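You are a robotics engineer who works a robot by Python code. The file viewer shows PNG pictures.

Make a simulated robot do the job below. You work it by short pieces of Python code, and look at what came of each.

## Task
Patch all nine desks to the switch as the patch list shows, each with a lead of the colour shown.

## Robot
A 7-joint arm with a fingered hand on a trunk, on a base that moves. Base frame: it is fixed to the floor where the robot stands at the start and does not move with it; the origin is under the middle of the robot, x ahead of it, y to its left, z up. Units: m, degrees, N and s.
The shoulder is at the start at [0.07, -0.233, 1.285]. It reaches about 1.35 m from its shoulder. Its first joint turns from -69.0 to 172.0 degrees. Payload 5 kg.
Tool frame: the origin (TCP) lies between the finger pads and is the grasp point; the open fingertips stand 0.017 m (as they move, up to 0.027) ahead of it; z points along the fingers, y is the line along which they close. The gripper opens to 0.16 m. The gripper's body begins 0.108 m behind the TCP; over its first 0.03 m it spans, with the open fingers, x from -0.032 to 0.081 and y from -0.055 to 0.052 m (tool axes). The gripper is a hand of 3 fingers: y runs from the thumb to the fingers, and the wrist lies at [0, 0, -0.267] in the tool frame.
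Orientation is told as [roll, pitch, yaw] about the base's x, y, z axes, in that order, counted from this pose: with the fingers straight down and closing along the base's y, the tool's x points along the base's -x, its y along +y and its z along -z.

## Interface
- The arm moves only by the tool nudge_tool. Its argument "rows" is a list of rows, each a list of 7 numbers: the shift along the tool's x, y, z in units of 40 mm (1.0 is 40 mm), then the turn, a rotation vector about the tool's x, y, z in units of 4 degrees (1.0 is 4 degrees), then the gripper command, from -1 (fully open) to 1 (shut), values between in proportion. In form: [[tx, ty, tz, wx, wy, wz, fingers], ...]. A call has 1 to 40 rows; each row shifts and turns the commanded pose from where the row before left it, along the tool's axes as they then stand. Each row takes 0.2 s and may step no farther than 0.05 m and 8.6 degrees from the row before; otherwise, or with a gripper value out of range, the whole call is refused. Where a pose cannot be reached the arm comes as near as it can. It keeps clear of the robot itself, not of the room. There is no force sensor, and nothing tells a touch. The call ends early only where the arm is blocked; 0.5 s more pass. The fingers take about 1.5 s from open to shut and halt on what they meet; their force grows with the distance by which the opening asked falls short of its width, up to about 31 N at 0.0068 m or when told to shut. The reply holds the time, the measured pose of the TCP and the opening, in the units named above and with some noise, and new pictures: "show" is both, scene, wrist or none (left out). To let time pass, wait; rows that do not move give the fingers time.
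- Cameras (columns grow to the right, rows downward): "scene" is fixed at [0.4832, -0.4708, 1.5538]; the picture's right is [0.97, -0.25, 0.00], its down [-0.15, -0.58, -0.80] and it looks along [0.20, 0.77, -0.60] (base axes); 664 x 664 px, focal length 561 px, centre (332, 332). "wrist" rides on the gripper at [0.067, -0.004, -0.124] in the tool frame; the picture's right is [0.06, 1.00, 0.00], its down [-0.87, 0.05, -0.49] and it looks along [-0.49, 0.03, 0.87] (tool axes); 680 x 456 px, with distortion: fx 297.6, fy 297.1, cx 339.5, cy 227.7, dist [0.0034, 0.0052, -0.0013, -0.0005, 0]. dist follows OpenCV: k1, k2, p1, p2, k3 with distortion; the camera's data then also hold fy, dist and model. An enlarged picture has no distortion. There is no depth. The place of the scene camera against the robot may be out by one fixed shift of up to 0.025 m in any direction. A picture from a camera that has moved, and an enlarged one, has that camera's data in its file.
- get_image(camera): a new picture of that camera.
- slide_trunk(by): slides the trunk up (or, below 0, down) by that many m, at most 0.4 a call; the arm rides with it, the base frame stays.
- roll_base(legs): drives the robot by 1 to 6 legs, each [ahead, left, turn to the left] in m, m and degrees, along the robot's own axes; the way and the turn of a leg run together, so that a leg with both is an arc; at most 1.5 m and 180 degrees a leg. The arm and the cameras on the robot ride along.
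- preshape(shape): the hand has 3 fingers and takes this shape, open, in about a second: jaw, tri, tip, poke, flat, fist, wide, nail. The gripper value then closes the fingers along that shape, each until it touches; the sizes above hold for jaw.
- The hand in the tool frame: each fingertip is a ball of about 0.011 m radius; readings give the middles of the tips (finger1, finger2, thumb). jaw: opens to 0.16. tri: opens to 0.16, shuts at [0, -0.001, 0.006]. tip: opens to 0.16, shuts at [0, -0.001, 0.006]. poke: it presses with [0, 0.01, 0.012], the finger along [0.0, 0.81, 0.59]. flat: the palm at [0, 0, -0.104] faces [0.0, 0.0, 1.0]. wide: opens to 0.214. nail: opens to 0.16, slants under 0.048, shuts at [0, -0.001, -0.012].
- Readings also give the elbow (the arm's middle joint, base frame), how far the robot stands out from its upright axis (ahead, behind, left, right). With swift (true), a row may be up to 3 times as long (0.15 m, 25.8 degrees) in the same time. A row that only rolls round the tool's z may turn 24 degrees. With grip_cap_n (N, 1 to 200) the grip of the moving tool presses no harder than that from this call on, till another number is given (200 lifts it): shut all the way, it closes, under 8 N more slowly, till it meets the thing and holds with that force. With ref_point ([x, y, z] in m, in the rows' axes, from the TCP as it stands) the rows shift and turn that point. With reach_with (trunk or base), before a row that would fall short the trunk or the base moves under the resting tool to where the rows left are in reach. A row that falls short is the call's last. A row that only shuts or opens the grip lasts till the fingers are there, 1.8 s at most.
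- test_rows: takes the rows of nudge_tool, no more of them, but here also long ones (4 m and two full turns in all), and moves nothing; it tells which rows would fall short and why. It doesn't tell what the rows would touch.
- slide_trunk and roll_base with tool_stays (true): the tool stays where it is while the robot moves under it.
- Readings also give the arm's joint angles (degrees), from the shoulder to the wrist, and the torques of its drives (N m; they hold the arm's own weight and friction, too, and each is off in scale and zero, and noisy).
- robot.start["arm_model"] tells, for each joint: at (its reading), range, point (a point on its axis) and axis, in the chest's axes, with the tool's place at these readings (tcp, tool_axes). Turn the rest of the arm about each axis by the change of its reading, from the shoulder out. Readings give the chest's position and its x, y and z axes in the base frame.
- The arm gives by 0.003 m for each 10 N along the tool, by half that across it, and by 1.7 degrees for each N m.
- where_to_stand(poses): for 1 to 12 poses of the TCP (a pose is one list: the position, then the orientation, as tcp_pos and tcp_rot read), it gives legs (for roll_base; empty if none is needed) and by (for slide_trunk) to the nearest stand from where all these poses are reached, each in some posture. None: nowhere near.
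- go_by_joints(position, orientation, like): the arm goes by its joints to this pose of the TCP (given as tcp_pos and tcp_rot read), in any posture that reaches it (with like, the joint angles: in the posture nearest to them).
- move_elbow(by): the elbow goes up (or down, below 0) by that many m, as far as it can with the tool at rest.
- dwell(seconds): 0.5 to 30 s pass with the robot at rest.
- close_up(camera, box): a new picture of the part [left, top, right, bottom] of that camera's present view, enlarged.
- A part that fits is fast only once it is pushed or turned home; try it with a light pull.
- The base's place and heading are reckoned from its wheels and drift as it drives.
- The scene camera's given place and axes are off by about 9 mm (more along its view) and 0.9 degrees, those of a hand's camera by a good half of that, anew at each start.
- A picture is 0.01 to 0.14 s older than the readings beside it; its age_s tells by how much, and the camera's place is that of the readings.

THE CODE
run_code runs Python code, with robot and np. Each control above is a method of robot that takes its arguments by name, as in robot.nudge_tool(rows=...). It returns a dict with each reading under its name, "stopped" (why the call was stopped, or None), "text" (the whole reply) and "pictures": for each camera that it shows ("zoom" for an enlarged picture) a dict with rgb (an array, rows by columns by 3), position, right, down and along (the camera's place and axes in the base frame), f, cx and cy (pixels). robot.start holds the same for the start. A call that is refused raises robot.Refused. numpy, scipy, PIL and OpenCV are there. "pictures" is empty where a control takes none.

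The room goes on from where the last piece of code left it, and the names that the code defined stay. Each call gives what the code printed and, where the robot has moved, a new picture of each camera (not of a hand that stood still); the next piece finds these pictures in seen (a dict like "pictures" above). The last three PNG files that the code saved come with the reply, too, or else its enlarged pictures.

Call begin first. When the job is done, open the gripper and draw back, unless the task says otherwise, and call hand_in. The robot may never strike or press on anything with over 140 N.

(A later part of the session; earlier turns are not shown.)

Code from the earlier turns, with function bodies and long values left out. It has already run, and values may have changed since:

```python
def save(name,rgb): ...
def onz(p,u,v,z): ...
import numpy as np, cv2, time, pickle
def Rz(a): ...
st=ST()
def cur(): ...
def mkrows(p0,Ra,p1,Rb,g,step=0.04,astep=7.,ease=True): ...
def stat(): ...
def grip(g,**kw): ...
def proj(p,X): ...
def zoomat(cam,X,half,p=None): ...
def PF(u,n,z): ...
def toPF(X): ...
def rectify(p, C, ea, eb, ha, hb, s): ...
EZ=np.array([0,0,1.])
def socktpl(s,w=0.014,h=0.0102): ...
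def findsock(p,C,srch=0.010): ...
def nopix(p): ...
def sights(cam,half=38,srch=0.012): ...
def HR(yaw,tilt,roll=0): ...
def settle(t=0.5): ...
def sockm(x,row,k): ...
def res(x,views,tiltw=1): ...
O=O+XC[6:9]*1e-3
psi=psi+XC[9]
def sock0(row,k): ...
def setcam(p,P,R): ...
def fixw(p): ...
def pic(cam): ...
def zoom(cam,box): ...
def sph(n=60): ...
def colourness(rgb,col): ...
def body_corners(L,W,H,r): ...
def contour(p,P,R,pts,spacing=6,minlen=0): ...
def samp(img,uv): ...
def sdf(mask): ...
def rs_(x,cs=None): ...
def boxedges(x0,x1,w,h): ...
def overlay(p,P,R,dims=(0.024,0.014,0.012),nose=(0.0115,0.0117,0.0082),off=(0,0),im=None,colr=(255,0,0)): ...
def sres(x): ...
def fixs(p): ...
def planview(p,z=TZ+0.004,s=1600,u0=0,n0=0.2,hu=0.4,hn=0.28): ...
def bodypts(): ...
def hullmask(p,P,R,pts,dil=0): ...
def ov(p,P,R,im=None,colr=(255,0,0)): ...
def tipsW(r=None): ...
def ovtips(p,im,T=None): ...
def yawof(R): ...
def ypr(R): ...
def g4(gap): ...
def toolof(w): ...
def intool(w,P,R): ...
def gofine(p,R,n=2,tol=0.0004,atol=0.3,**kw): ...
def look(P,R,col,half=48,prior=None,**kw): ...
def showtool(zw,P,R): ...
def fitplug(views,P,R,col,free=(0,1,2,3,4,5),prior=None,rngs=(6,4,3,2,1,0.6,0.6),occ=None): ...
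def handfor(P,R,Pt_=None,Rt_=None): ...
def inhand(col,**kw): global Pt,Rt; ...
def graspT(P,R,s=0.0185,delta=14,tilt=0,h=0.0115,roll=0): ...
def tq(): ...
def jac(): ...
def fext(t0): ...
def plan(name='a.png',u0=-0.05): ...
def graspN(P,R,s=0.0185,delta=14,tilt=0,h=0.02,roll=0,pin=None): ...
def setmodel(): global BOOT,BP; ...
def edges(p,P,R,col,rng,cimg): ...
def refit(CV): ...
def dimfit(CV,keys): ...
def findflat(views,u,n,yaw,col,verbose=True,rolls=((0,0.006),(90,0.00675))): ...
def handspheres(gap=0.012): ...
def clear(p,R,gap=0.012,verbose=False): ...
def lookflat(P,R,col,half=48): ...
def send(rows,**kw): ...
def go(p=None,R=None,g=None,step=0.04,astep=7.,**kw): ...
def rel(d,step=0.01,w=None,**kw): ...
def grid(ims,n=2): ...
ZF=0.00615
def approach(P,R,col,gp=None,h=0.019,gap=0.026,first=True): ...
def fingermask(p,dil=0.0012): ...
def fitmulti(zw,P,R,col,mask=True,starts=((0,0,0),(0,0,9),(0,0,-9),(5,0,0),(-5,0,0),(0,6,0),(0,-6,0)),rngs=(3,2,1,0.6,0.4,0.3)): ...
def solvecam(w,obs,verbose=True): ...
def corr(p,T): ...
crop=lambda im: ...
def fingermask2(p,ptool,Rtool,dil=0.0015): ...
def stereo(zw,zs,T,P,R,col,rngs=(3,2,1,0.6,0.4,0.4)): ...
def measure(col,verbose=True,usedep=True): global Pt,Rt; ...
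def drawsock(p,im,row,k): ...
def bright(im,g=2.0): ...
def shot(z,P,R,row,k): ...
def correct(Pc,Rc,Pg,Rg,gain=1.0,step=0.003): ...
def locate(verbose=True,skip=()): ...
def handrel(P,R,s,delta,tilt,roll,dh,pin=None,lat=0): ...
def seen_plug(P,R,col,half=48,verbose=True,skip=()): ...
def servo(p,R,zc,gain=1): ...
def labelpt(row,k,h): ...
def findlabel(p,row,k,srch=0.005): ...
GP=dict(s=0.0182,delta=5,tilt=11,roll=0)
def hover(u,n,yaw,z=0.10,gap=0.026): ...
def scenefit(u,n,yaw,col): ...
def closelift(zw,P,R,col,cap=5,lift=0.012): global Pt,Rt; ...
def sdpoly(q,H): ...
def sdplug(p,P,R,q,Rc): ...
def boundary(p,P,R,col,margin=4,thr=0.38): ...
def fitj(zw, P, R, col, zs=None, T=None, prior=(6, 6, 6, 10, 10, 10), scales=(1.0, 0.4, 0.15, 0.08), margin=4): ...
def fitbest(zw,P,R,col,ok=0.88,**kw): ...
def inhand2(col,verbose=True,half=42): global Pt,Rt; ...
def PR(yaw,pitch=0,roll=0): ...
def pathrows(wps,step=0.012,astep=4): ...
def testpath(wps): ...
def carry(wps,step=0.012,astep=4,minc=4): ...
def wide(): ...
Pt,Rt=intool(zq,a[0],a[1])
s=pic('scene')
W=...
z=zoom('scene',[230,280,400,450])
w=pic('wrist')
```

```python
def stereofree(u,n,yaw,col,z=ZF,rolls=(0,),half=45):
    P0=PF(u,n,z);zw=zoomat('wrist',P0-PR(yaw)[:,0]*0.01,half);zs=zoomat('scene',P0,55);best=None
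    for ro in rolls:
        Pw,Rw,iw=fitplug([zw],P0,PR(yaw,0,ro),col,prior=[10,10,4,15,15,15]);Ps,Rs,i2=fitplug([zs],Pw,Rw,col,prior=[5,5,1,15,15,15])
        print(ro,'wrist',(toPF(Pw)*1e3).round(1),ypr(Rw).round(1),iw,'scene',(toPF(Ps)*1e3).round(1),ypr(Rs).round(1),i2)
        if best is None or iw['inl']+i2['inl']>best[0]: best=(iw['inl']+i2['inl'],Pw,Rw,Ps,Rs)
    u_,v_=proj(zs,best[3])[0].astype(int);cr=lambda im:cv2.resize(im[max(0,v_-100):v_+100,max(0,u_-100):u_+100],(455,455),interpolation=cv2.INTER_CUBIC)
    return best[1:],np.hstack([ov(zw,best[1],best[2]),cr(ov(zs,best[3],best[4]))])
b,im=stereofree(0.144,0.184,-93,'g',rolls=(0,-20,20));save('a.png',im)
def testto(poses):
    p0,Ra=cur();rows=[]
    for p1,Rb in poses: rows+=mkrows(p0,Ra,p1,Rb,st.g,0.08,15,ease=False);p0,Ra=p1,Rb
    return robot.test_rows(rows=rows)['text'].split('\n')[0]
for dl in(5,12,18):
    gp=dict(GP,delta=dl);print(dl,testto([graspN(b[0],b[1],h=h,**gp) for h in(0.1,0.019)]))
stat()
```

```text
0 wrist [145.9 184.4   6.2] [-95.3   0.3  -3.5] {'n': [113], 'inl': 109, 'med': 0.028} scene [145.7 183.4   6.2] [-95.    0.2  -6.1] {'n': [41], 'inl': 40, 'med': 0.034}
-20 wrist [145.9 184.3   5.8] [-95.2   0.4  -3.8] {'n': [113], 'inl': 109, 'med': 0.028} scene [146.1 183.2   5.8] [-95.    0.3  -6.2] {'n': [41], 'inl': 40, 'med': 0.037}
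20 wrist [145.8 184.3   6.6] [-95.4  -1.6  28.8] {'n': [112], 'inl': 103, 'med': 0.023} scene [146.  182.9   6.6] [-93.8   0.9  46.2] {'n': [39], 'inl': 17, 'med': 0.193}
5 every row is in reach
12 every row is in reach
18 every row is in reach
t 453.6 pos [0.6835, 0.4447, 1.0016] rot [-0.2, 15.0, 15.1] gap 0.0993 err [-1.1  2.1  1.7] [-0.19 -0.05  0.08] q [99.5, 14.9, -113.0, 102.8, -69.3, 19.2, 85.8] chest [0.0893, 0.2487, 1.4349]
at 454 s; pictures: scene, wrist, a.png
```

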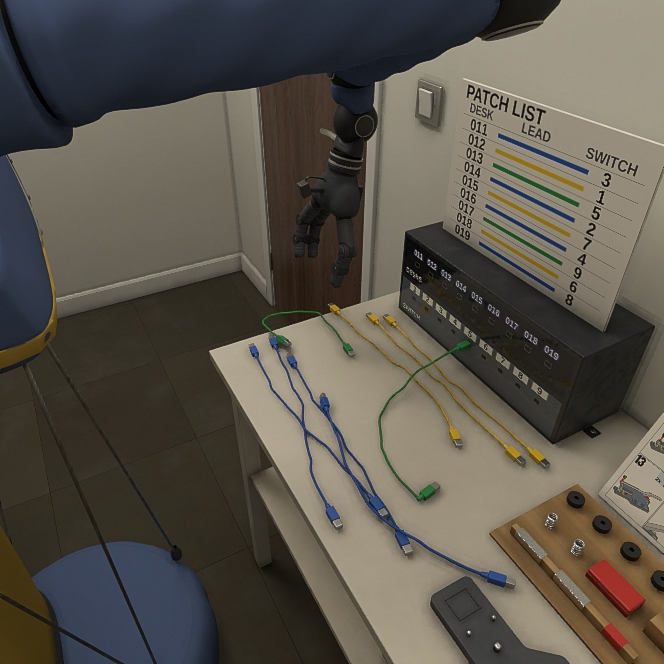

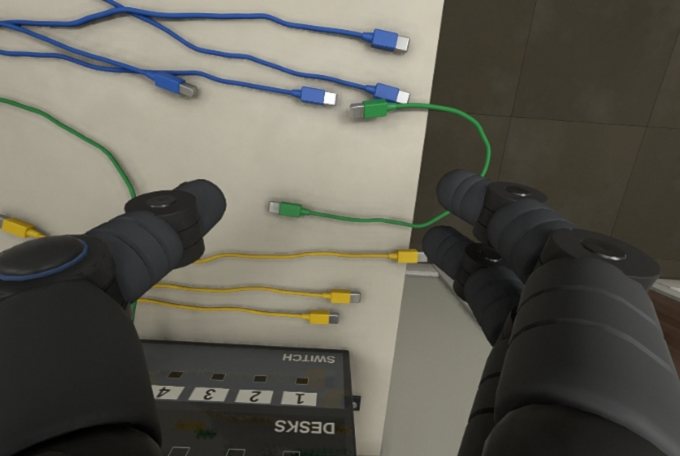

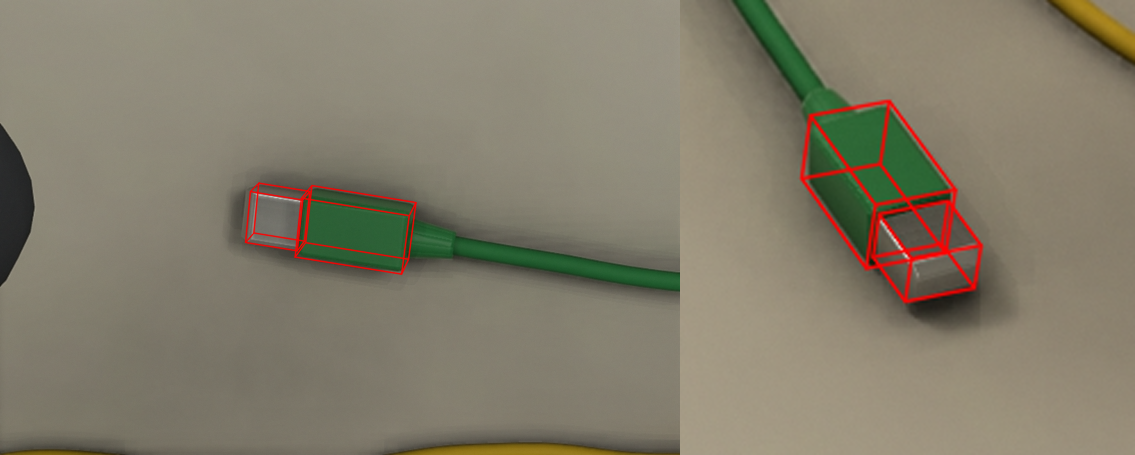

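```python
def closelift(zw,P,R,col,cap=5,lift=0.012):
    global Pt,Rt
    Pt,Rt=intool(zw,P,R);ims=[ov(zw,P,R)]
    grip(1,grip_cap_n=cap);settle(1.0);zw,Pm,Rm,inf=inhand2(col);ims.append(zw['rgb'])
    rel([0,0,lift],step=0.004);settle();zw,Pm,Rm,inf=inhand2(col);ims+=[zw['rgb'],ov(zw,Pm,Rm)]
    return ims,inf
hover(0.146,0.184,-95);stat()
zw,P,R=approach(b[0],b[1],'g');ims,inf=closelift(zw,P,R,'g',cap=7,lift=0.005);save('a.png',grid(ims))
assert inf['frac']>0.75
carry([(0.11,0.195,0.014,-95),(0.05,0.22,0.014,-95)],step=0.008,minc=1);zw,Pm,Rm,inf=inhand2('g');save('b.png',zoom('scene',[230,270,430,470])['rgb'])
```

```text
WARN pose error [ 0.9 -3.2  0.1] [0.5 0.6 1.7]
t 457.6 pos [0.7296, 0.4193, 0.8863] rot [-1.4, -10.3, -73.1] gap 0.0265 err [ 0.9 -3.2  0.1] [0.52 0.59 1.65] q [85.2, 13.5, -106.9, 98.5, -83.4, -7.5, 173.4] chest [0.0906, 0.2495, 1.4307]
flat [146.5 181.5   6.1] -95.4 {'n': [114], 'inl': 111, 'med': 0.036} | freez [147.  181.5   6.7] {'n': [114], 'inl': 112, 'med': 0.038}
flat [146.1 182.2   6.1] -95.5 {'n': [112], 'inl': 103, 'med': 0.083} | freez [147.7 182.1   7.7] {'n': [111], 'inl': 108, 'med': 0.024}
flat [146.5 182.    6.1] -95.5 {'n': [109], 'inl': 107, 'med': 0.08} | freez [147.9 181.9   7.4] {'n': [109], 'inl': 105, 'med': 0.025}
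 off (along,lat,up) [ 1.2 -0.  -1. ]
flat [145.1 181.2   6.1] -95.5 {'n': [108], 'inl': 105, 'med': 0.047} | freez [145.8 181.2   6.9] {'n': [108], 'inl': 104, 'med': 0.022}
 off (along,lat,up) [ 0.5  0.7 -0.2]
inhand [-23.4  -0.3   4.1] [ 1.2 14.2  2.6] {'inl': 91, 'n': [96, 0], 'med': 0.044, 'frac': 0.96, 'cost': 1.05} [[0.0143, 0.0072, -0.0108], [-0.0156, 0.0131, -0.0117], [0.0001, -0.016, -0.0129]]
inhand [-21.8  -0.2   2.5] [ 0.7 17.4  1.6] {'inl': 78, 'n': [94, 0], 'med': 0.042, 'frac': 0.92, 'cost': 1.19} [[0.0143, 0.0072, -0.0108], [-0.0156, 0.0131, -0.0117], [0.0001, -0.016, -0.0129]]
Traceback (most recent call last):
  File "code66", line 11, in <module>
    carry([(0.11,0.195,0.014,-95),(0.05,0.22,0.014,-95)],step=0.008,minc=1);zw,Pm,Rm,inf=inhand2('g');save('b.png',zoom('scene',[230,270,430,470])['rgb'])
    ~~~~~^^^^^^^^^^^^^^^^^^^^^^^^^^^^^^^^^^^^^^^^^^^^^^^^^^^^^^^^^^^^^^^^^^
  File "code59", line 34, in carry
    tx,mc=testpath(wps);assert tx.startswith('every') and mc>minc,(tx,mc)
                               ^^^^^^^^^^^^^^^^^^^^^^^^^^^^^^^^^^
AssertionError: ('would fall short: row 1 (row 1: joint 5, 7 at its end (1 is at the shoulder); short by 0.028 m and 6.0 degrees; another posture of the arm reaches the last pose; with reach_with the robot looks for a place from which the rows are in reach)', 4.6)
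at 468 s; pictures: scene, wrist, a.png
```

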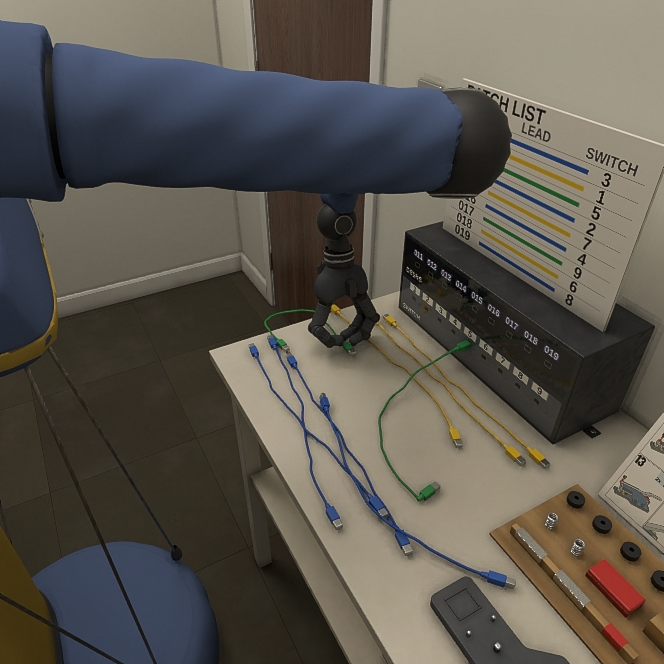

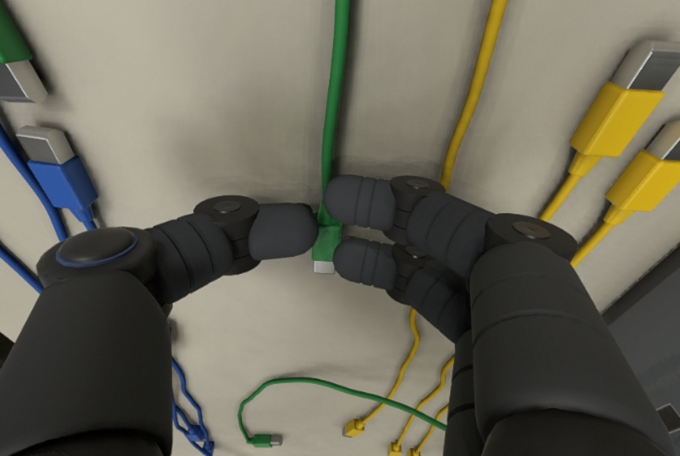

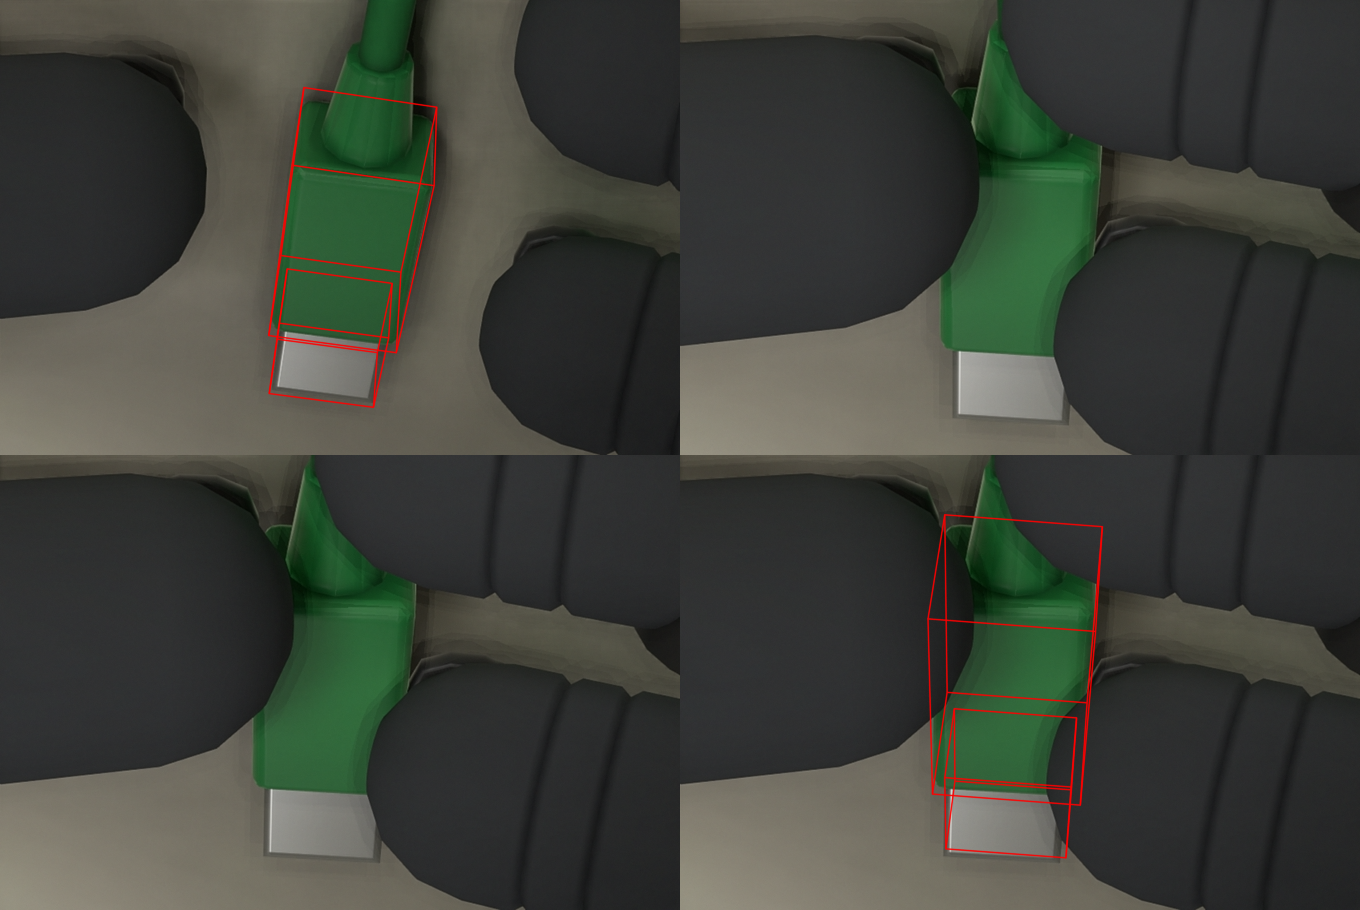

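```python
stat()
```

```text
t 467.9 pos [0.7309, 0.4226, 0.8113] rot [-1.0, -10.8, -75.3] gap 0.0018 err [ 0.3 -0.4  1. ] [ 0.15  0.07 -0.06] q [81.9, 11.3, -112.1, 93.2, -77.8, -10.0, 173.2] chest [0.0905, 0.2498, 1.4312]
at 468 s; pictures: none, as the robot has not moved
```

```python
save('a.png',wide());plan('b.png',0.0);save('c.png',pic('wrist')['rgb'])
```

```text
at 468 s; pictures: a.png, b.png, c.png
```

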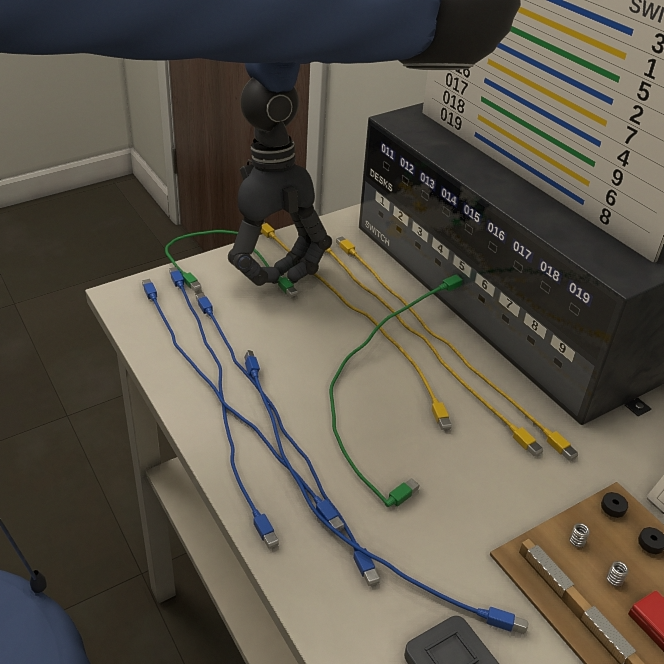

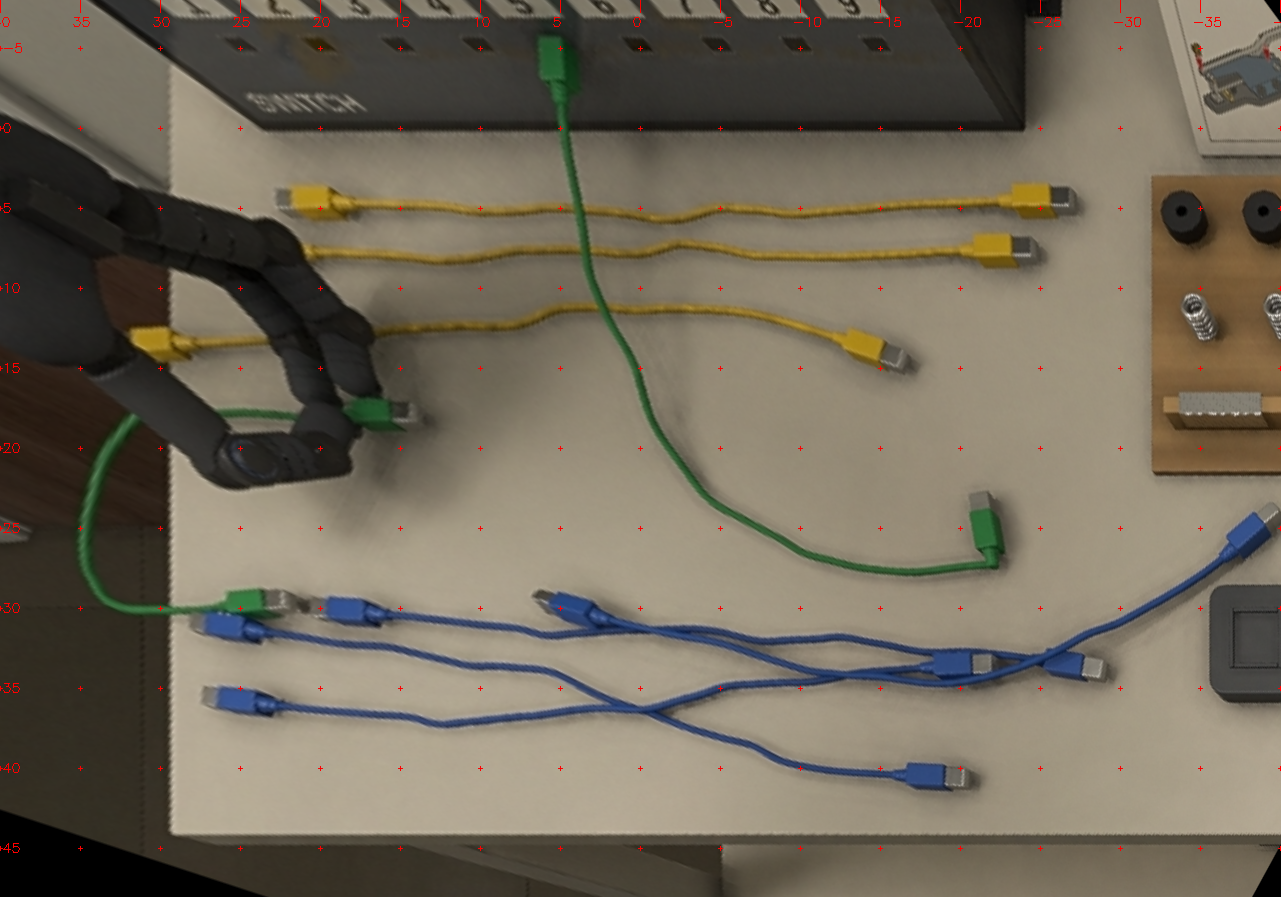

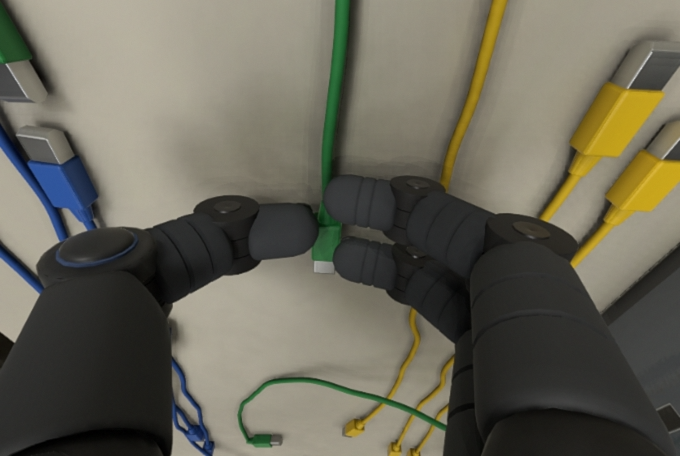

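```python
zw,P,R,inf=inhand2('g');print(toPF(P),ypr(R))
for yw in(-88,-82,-75):
    print(yw,testpath([(0.12,0.19,0.014,yw,ypr(R)[1]*-1,0),(0.045,0.215,0.014,yw,ypr(R)[1]*-1,0)]), testpath([(0.12,0.19,0.014,yw,0,0),(0.045,0.215,0.014,yw,0,0)]))
print(st.r['elbow'] if 'elbow' in st.r else st.r.keys())
```

```text
inhand [-23.1  -0.4   4.2] [ 0.3 15.9 -0.1] {'inl': 77, 'n': [96, 0], 'med': 0.032, 'frac': 0.91, 'cost': 1.04} [[0.0143, 0.0072, -0.0108], [-0.0156, 0.0131, -0.0117], [0.0001, -0.016, -0.0129]]
[0.1477 0.1817 0.0127] [-90.2017   4.9489  -1.2023]
-88 ('every row is in reach', 8.2) ('every row is in reach', 7.2)
-82 ('every row is in reach', 8.2) ('every row is in reach', 7.2)
-75 ('every row is in reach', 8.2) ('every row is in reach', 7.2)
[0.7598, 0.1024, 1.3388]
at 468 s; pictures: scene, wrist, 1043_zoom.png
```

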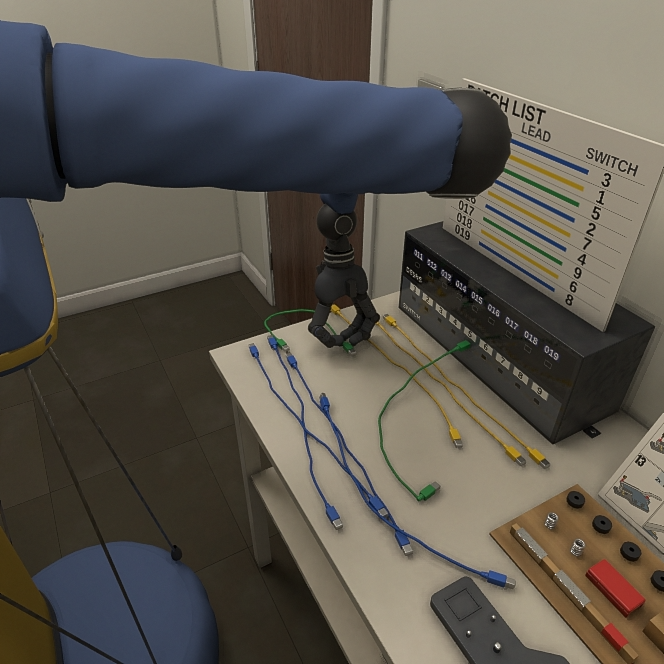

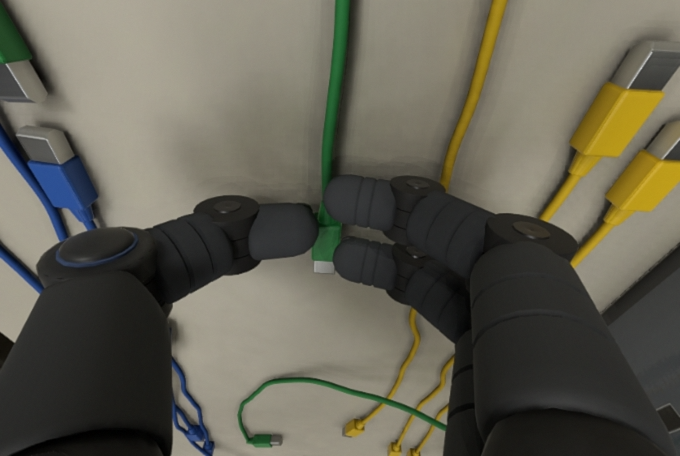

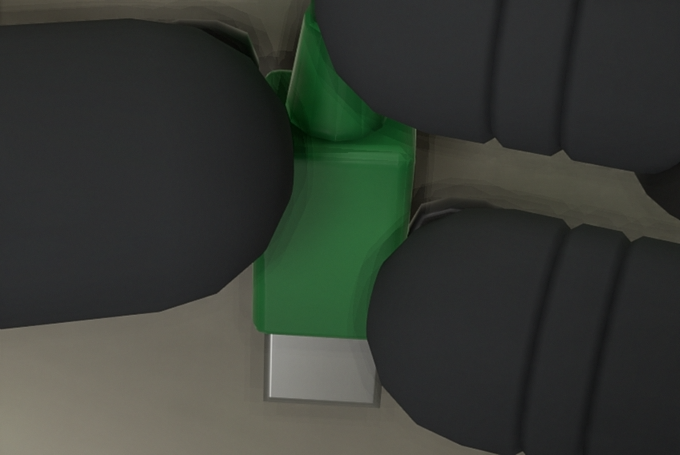

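```python
carry([(0.12,0.19,0.013,-85,0,0),(0.045,0.215,0.013,-84,0,0)],step=0.008)
zw,P,R,inf=inhand2('g');print(toPF(P),ypr(R));stat();save('a.png',wide());plan('b.png',0.0)
```

```text
inhand [-23.1  -0.4   4.2] [ 0.3 16.8  0. ] {'inl': 79, 'n': [94, 0], 'med': 0.029, 'frac': 0.91, 'cost': 1.13} [[0.0143, 0.0072, -0.0108], [-0.0156, 0.0131, -0.0117], [0.0001, -0.016, -0.0129]]
[0.0476 0.2157 0.0135] [-83.849    0.6633   0.3057]
t 471.6 pos [0.7221, 0.3163, 0.8108] rot [0.4, -16.0, -69.1] gap 0.0018 err [0.2 0.  0.2] [-0.08 -0.21  0.22] q [85.7, 16.0, -121.1, 103.3, -75.5, -14.3, 172.5] chest [0.0903, 0.2491, 1.4388]
at 472 s; pictures: scene, wrist, a.png, b.png
```

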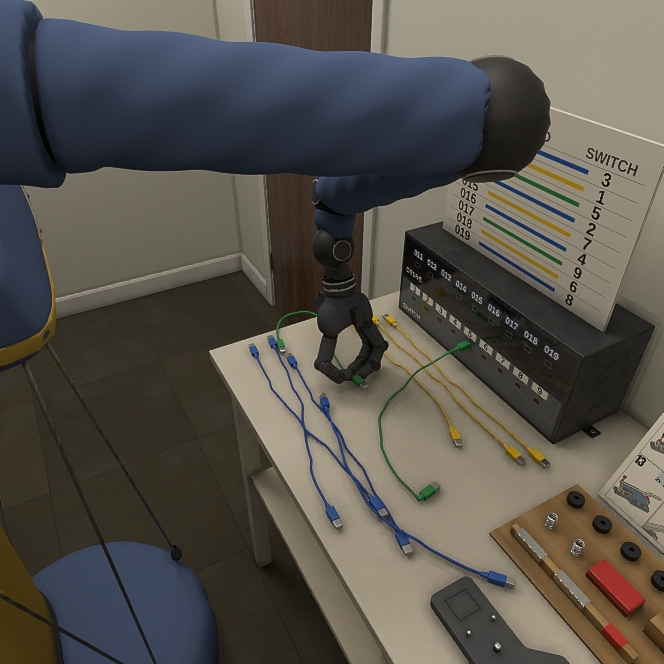

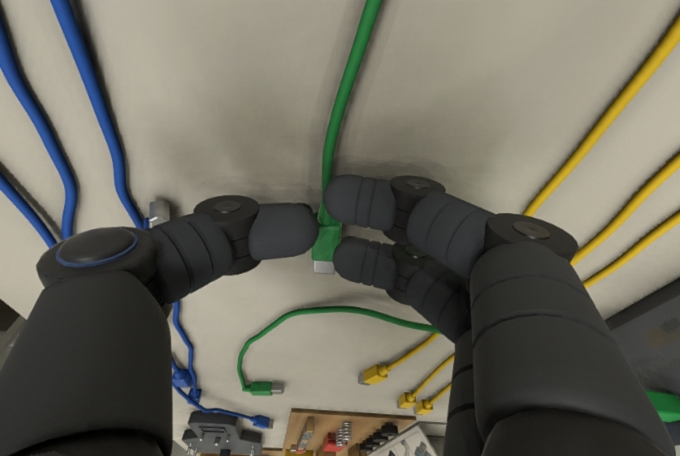

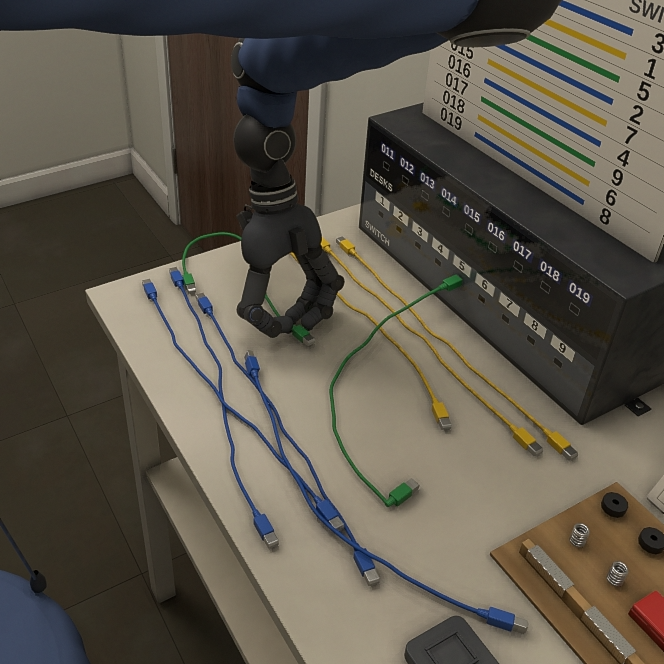

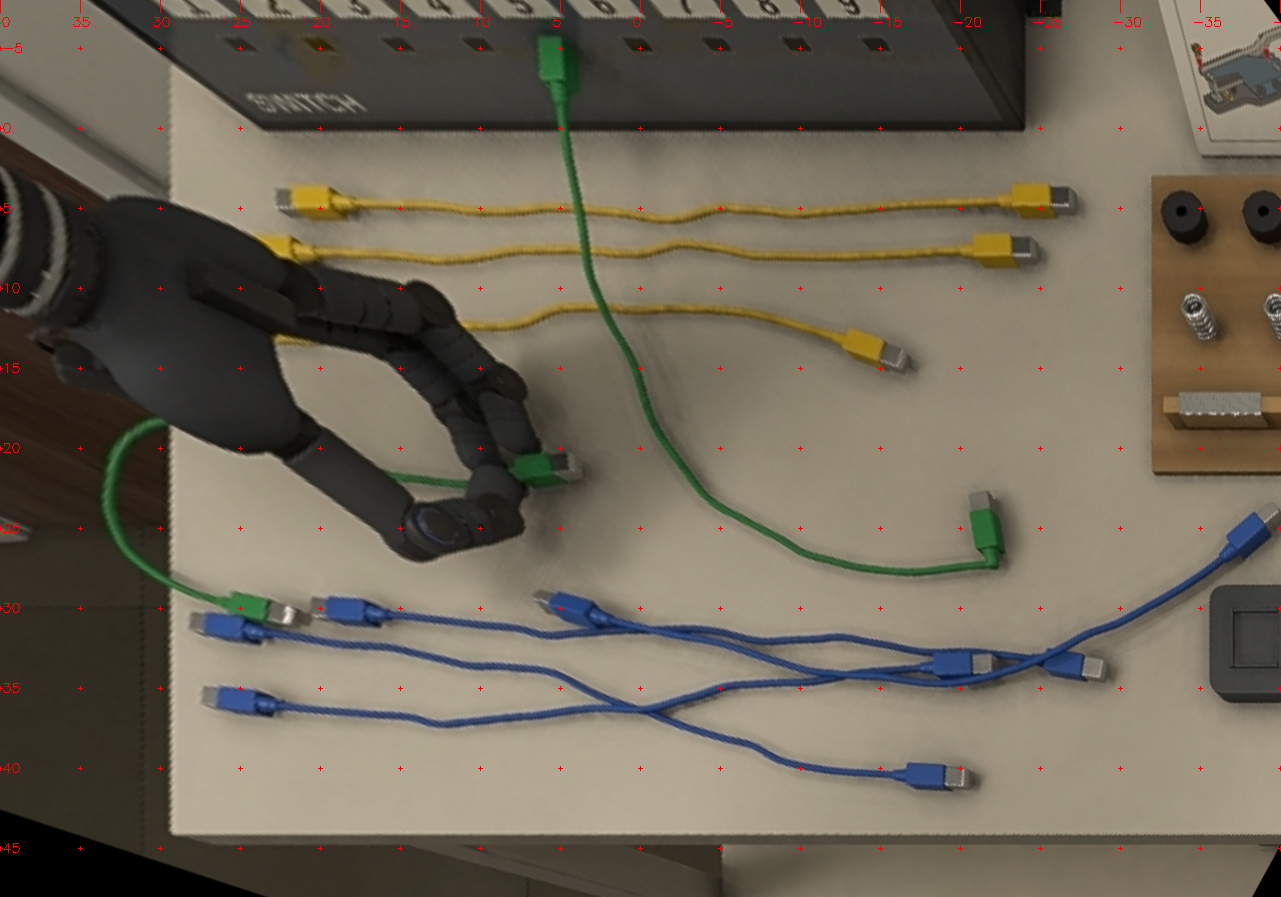

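```python
def putdown(col,gap=0.026,up=0.08,zl=0.0078):
    zw,P,R,inf=inhand2(col);z=toPF(P)[2]
    p,Rh=cur();c=clear(p+EZ*(zl-z),Rh,0.005)['table'][0];dz=zl-z+max(0,1.0-c)*1e-3
    print('dz',dz,'c',c);rel([0,0,dz],step=0.003);settle(0.5)
    grip(g4(gap));settle(0.5);rel([0,0,0.015],step=0.005);settle(0.5)
    z1=zoomat('wrist',P-R[:,0]*0.01,90)['rgb']
    rel([0,0,up-0.015],step=0.02);return z1
z1=putdown('g');go(PF(0.0,0.2,0.2),HR(-40,10));settle();stat();save('a.png',z1);plan('b.png',0.0)
```

```text
inhand [-23.   -0.4   4.2] [ 0.3 16.9 -0. ] {'inl': 78, 'n': [94, 0], 'med': 0.028, 'frac': 0.9, 'cost': 1.16} [[0.0143, 0.0072, -0.0108], [-0.0156, 0.0131, -0.0117], [0.0001, -0.016, -0.0129]]
dz -0.005368307024284909 c 0.6
t 480.5 pos [0.7527, 0.2561, 1.0] rot [0.1, -10.3, -25.1] gap 0.0242 err [-3.3  1.4  0.1] [-0.04 -0.31 -0.16] q [105.9, 30.5, -121.6, 122.0, -69.5, -8.9, 127.5] chest [0.0903, 0.2471, 1.4333]
at 481 s; pictures: scene, wrist, a.png, b.png
```

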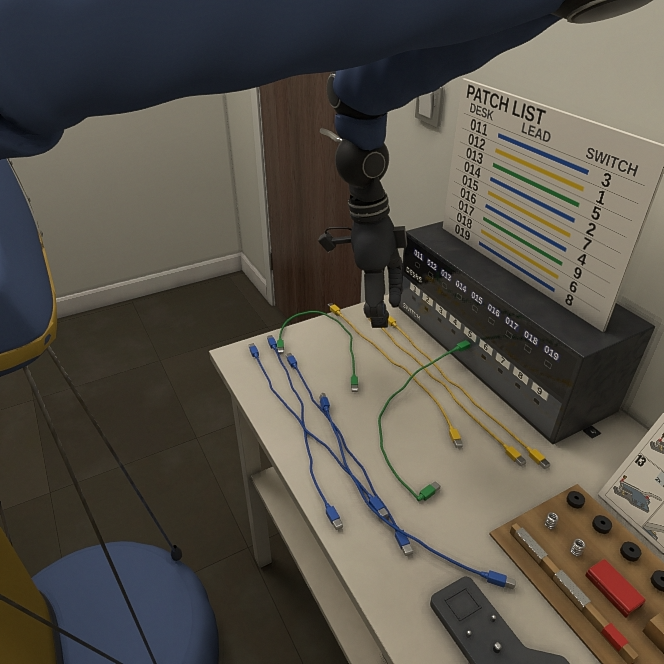

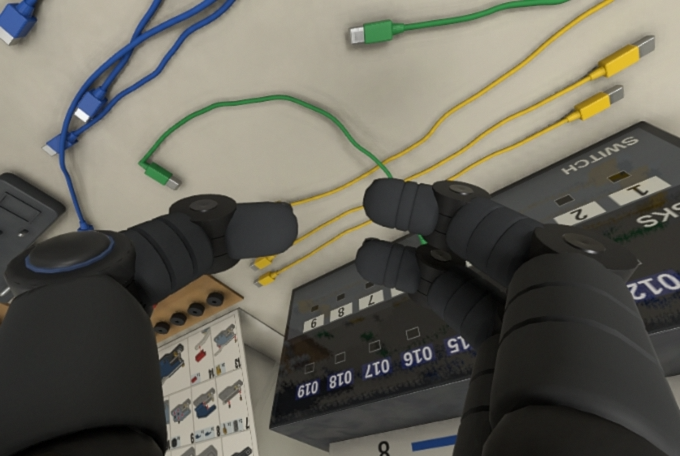

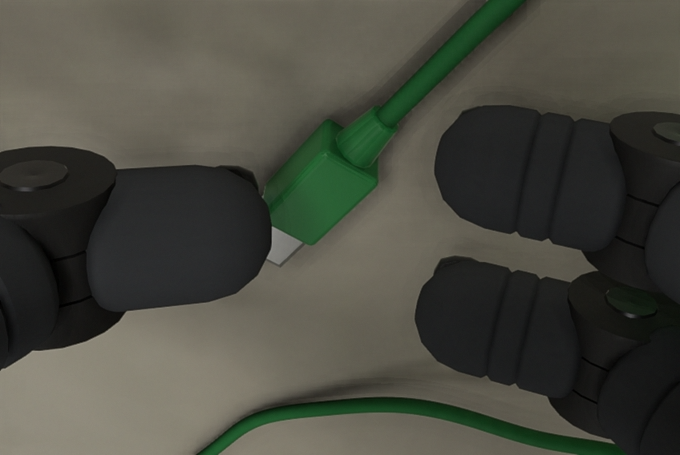

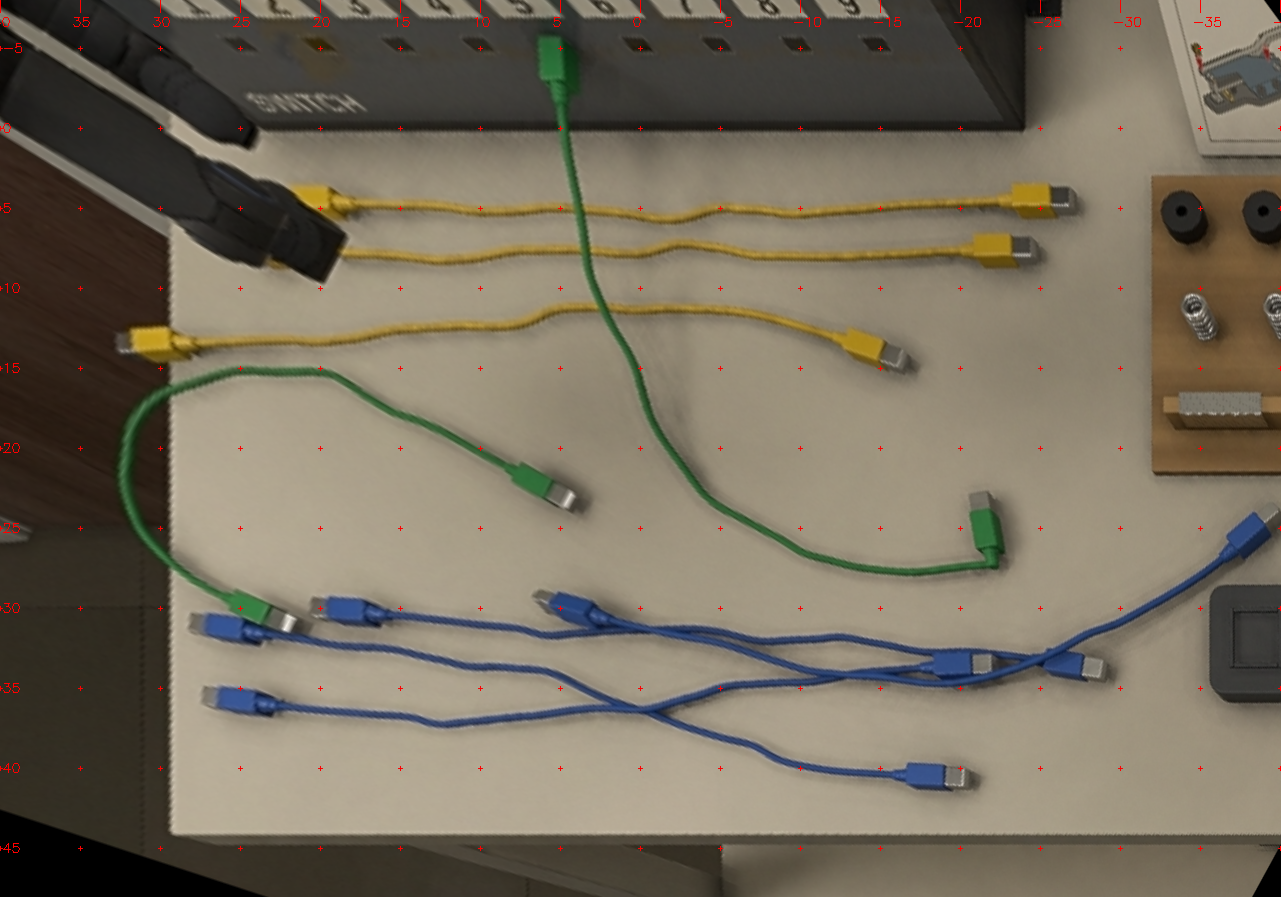

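```python
print(st.r['fingertips'],st.r.keys())
Y3R=scenefit(-0.155,0.143,-110,'y');Y2R=scenefit(-0.233,0.076,-90,'y');Y1R=scenefit(-0.257,0.044,-90,'y');G1a=scenefit(0.052,0.228,-120,'g')
save('a.png',grid([ov(a[2],a[0],a[1]) for a in(Y3R,Y2R,Y1R,G1a)]))
```

```text
[[0.0146, 0.0238, -0.0124], [-0.015, 0.0238, -0.0115], [-0.0002, -0.0252, -0.0136]] dict_keys(['stopped', 'text', 'time', 'tcp_pos', 'tcp_rot', 'finger_gap', 'shape', 'fingertips', 'joint angles', 'joint torques', 'elbow', 'trunk travel left (down, up)', 'robot x, y, heading', 'stands out', 'chest position', 'chest axes', 'pictures'])
scene [-155.1  143.2    6.1] -110.5 {'n': [61], 'inl': 42, 'med': 0.104}
scene [-235.8   77.8    6.1] -90.4 {'n': [76], 'inl': 49, 'med': 0.103}
scene [-259.6   46.4    6.1] -89.5 {'n': [77], 'inl': 50, 'med': 0.076}
scene [ 59.1 224.3   6.1] -118.3 {'n': [41], 'inl': 33, 'med': 0.02}
at 481 s; pictures: a.png
```

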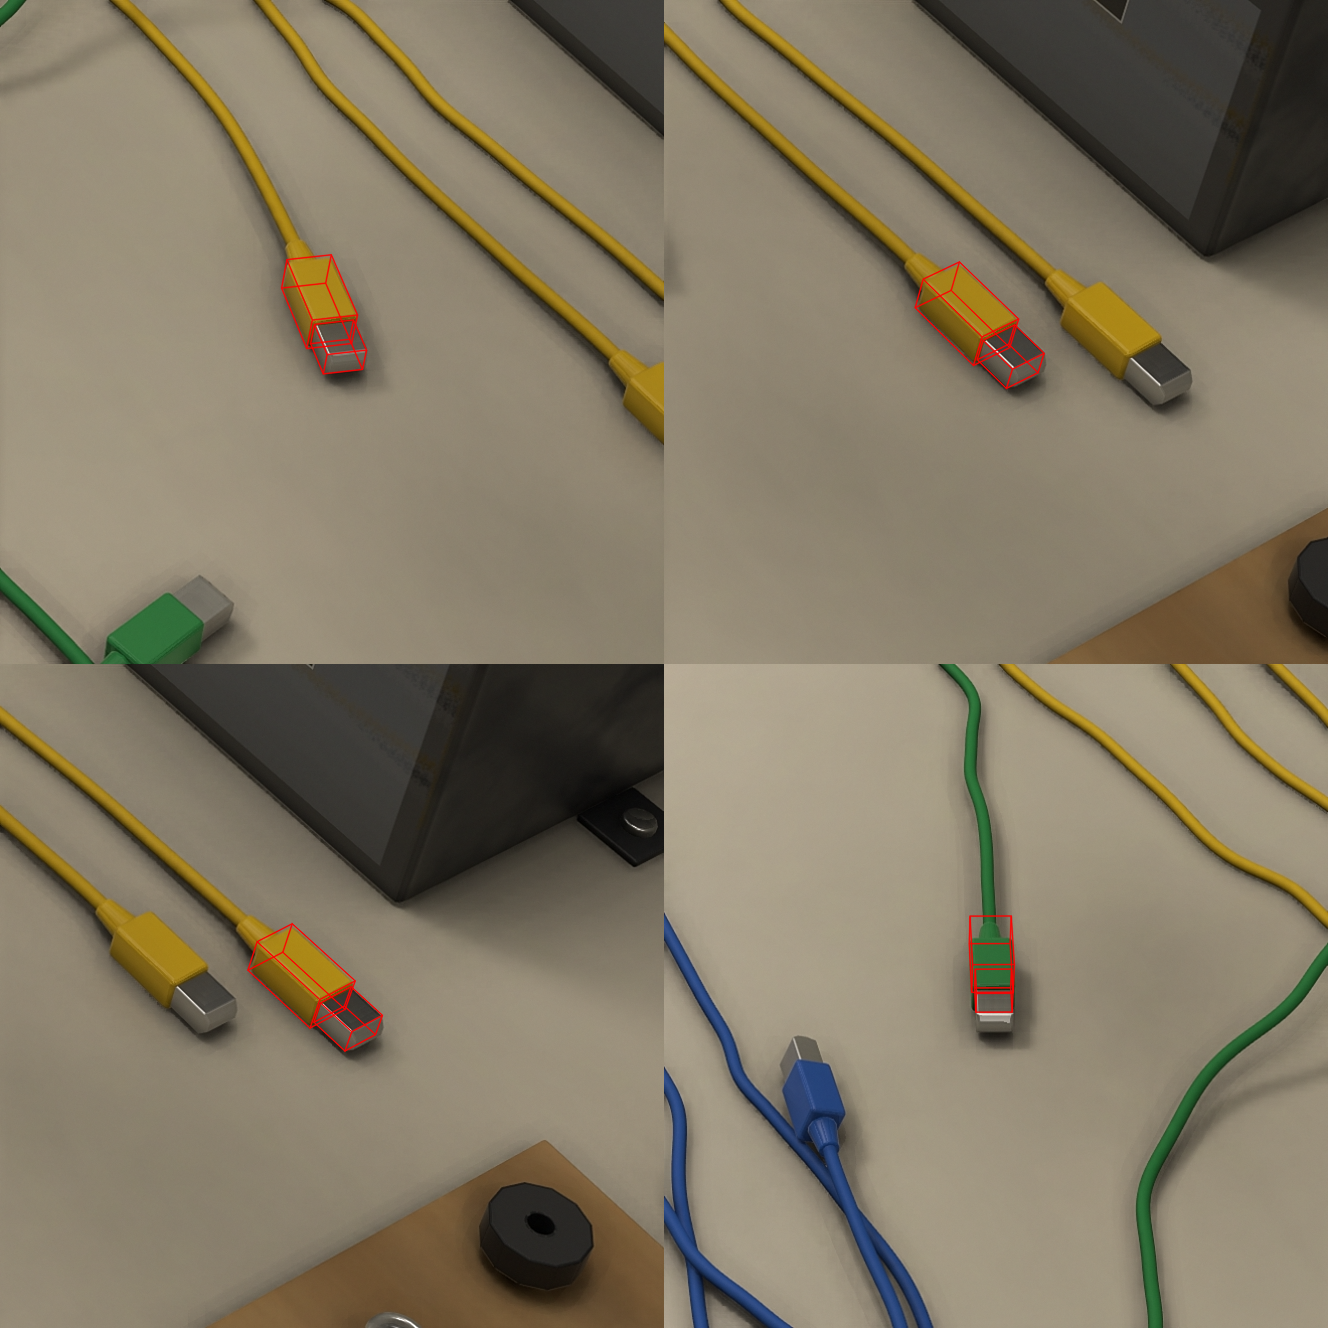

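```python
def graspL(P,R,h=0.003,tilt=0,s=0.0035,side=90):
    y=yawof(R);Rh=HR(y+side,tilt);a=Rz(psi+y)[:,0];c=P-s*a;c[2]=O[2]+h+0.0125
    return c-Rh@np.array([0,0,-0.0125]),Rh
P,R=Y3R[:2]
p,Rh=graspL(P,R,h=0.06);print(testto([(p,Rh),graspL(P,R)]),clear(*graspL(P,R),0.044))
go(p,Rh,g=g4(0.044));settle();stat();print(st.r['fingertips'])
p,Rh=graspL(P,R,h=0.022);go(p,Rh,step=0.012);settle()
zw,Pa,Ra,Pb,Rb,ib=lookflat(P,R,'y',75);save('a.png',ov(zw,Pb,Rb));save('b.png',zoomat('scene',P,70)['rgb'])
```

```text
every row is in reach {'table': (2.6, 15), 'panel': (86.1, 26), 'list': (134.9, 61), 'plugs': (92.8, 26)}
t 482.9 pos [0.852, 0.1218, 0.8612] rot [-0.2, -0.1, -5.5] gap 0.0466 err [ 0.5 -1.3  1.3] [-0.21 -0.08 -0.09] q [96.2, 44.3, -124.6, 104.0, -59.7, -3.2, 77.3] chest [0.09, 0.2455, 1.4185]
[[0.0153, 0.0333, -0.0109], [-0.015, 0.0334, -0.0117], [0.0005, -0.0337, -0.0132]]
flat [-154.4  142.3    6.1] -110.3 {'n': [125], 'inl': 112, 'med': 0.094} | freez [-154.1  143.     7.9] {'n': [123], 'inl': 123, 'med': 0.012}
at 485 s; pictures: scene, wrist, a.png, b.png
```

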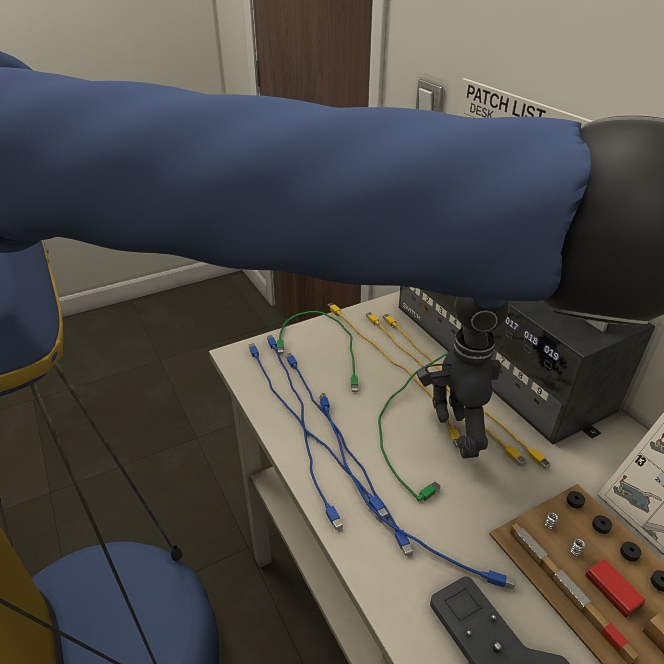

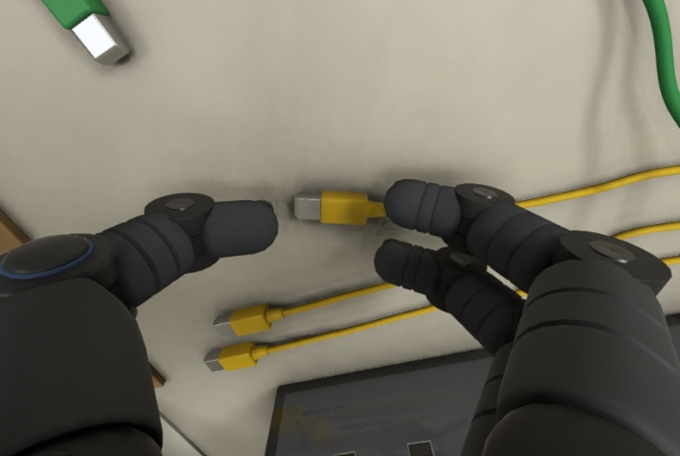

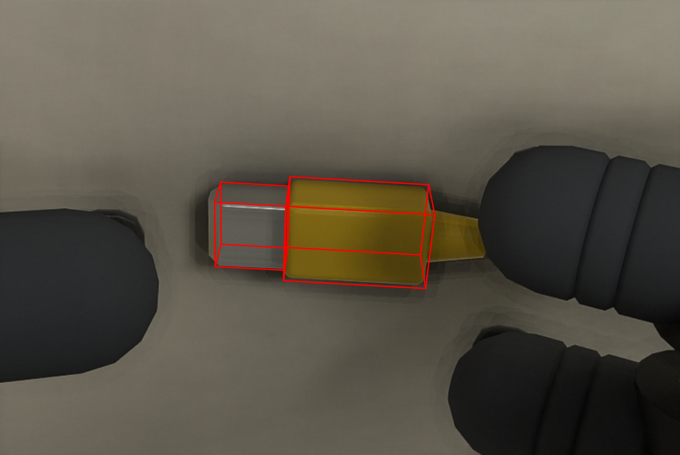

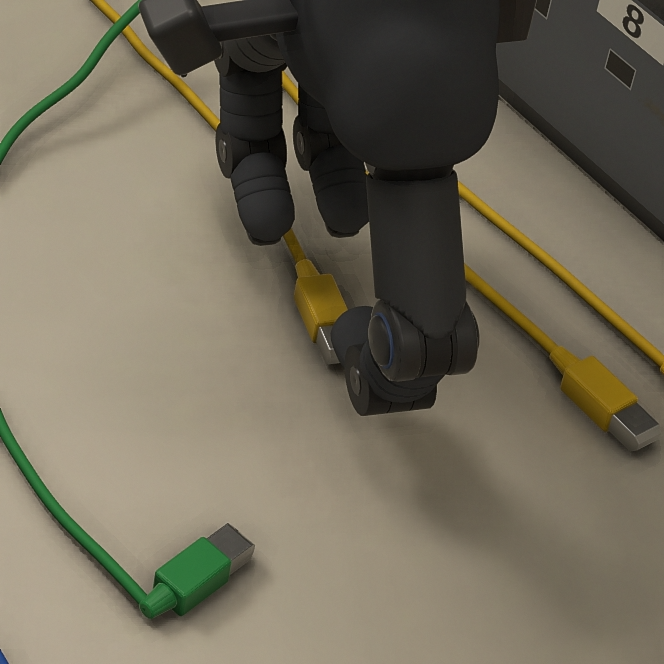

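```python
p,Rh=graspL(Pb,Rb,h=0.0045,s=0.003);go(p,Rh,step=0.004);settle()
z0=zoomat('wrist',Pb-Rb[:,0]*0.005,85)
grip(1,grip_cap_n=3);settle(1.5);stat();print(st.r['fingertips'])
z1=zoomat('wrist',Pb-Rb[:,0]*0.005,85);save('a.png',grid([z0['rgb'],z1['rgb']]));save('b.png',zoomat('scene',P,50)['rgb'])
```

```text
t 489.6 pos [0.8521, 0.1235, 0.804] rot [-0.2, 0.1, -4.9] gap 0.0166 err [ 0.8 -0.2 -0.4] [-0.19  0.12 -0.03] q [90.9, 43.8, -122.4, 100.9, -58.8, -5.4, 74.7] chest [0.0905, 0.2451, 1.4047]
[[0.0152, 0.0091, -0.0122], [-0.0155, 0.0233, -0.0117], [-0.0005, -0.0264, -0.0131]]
at 490 s; pictures: scene, wrist, a.png, b.png
```

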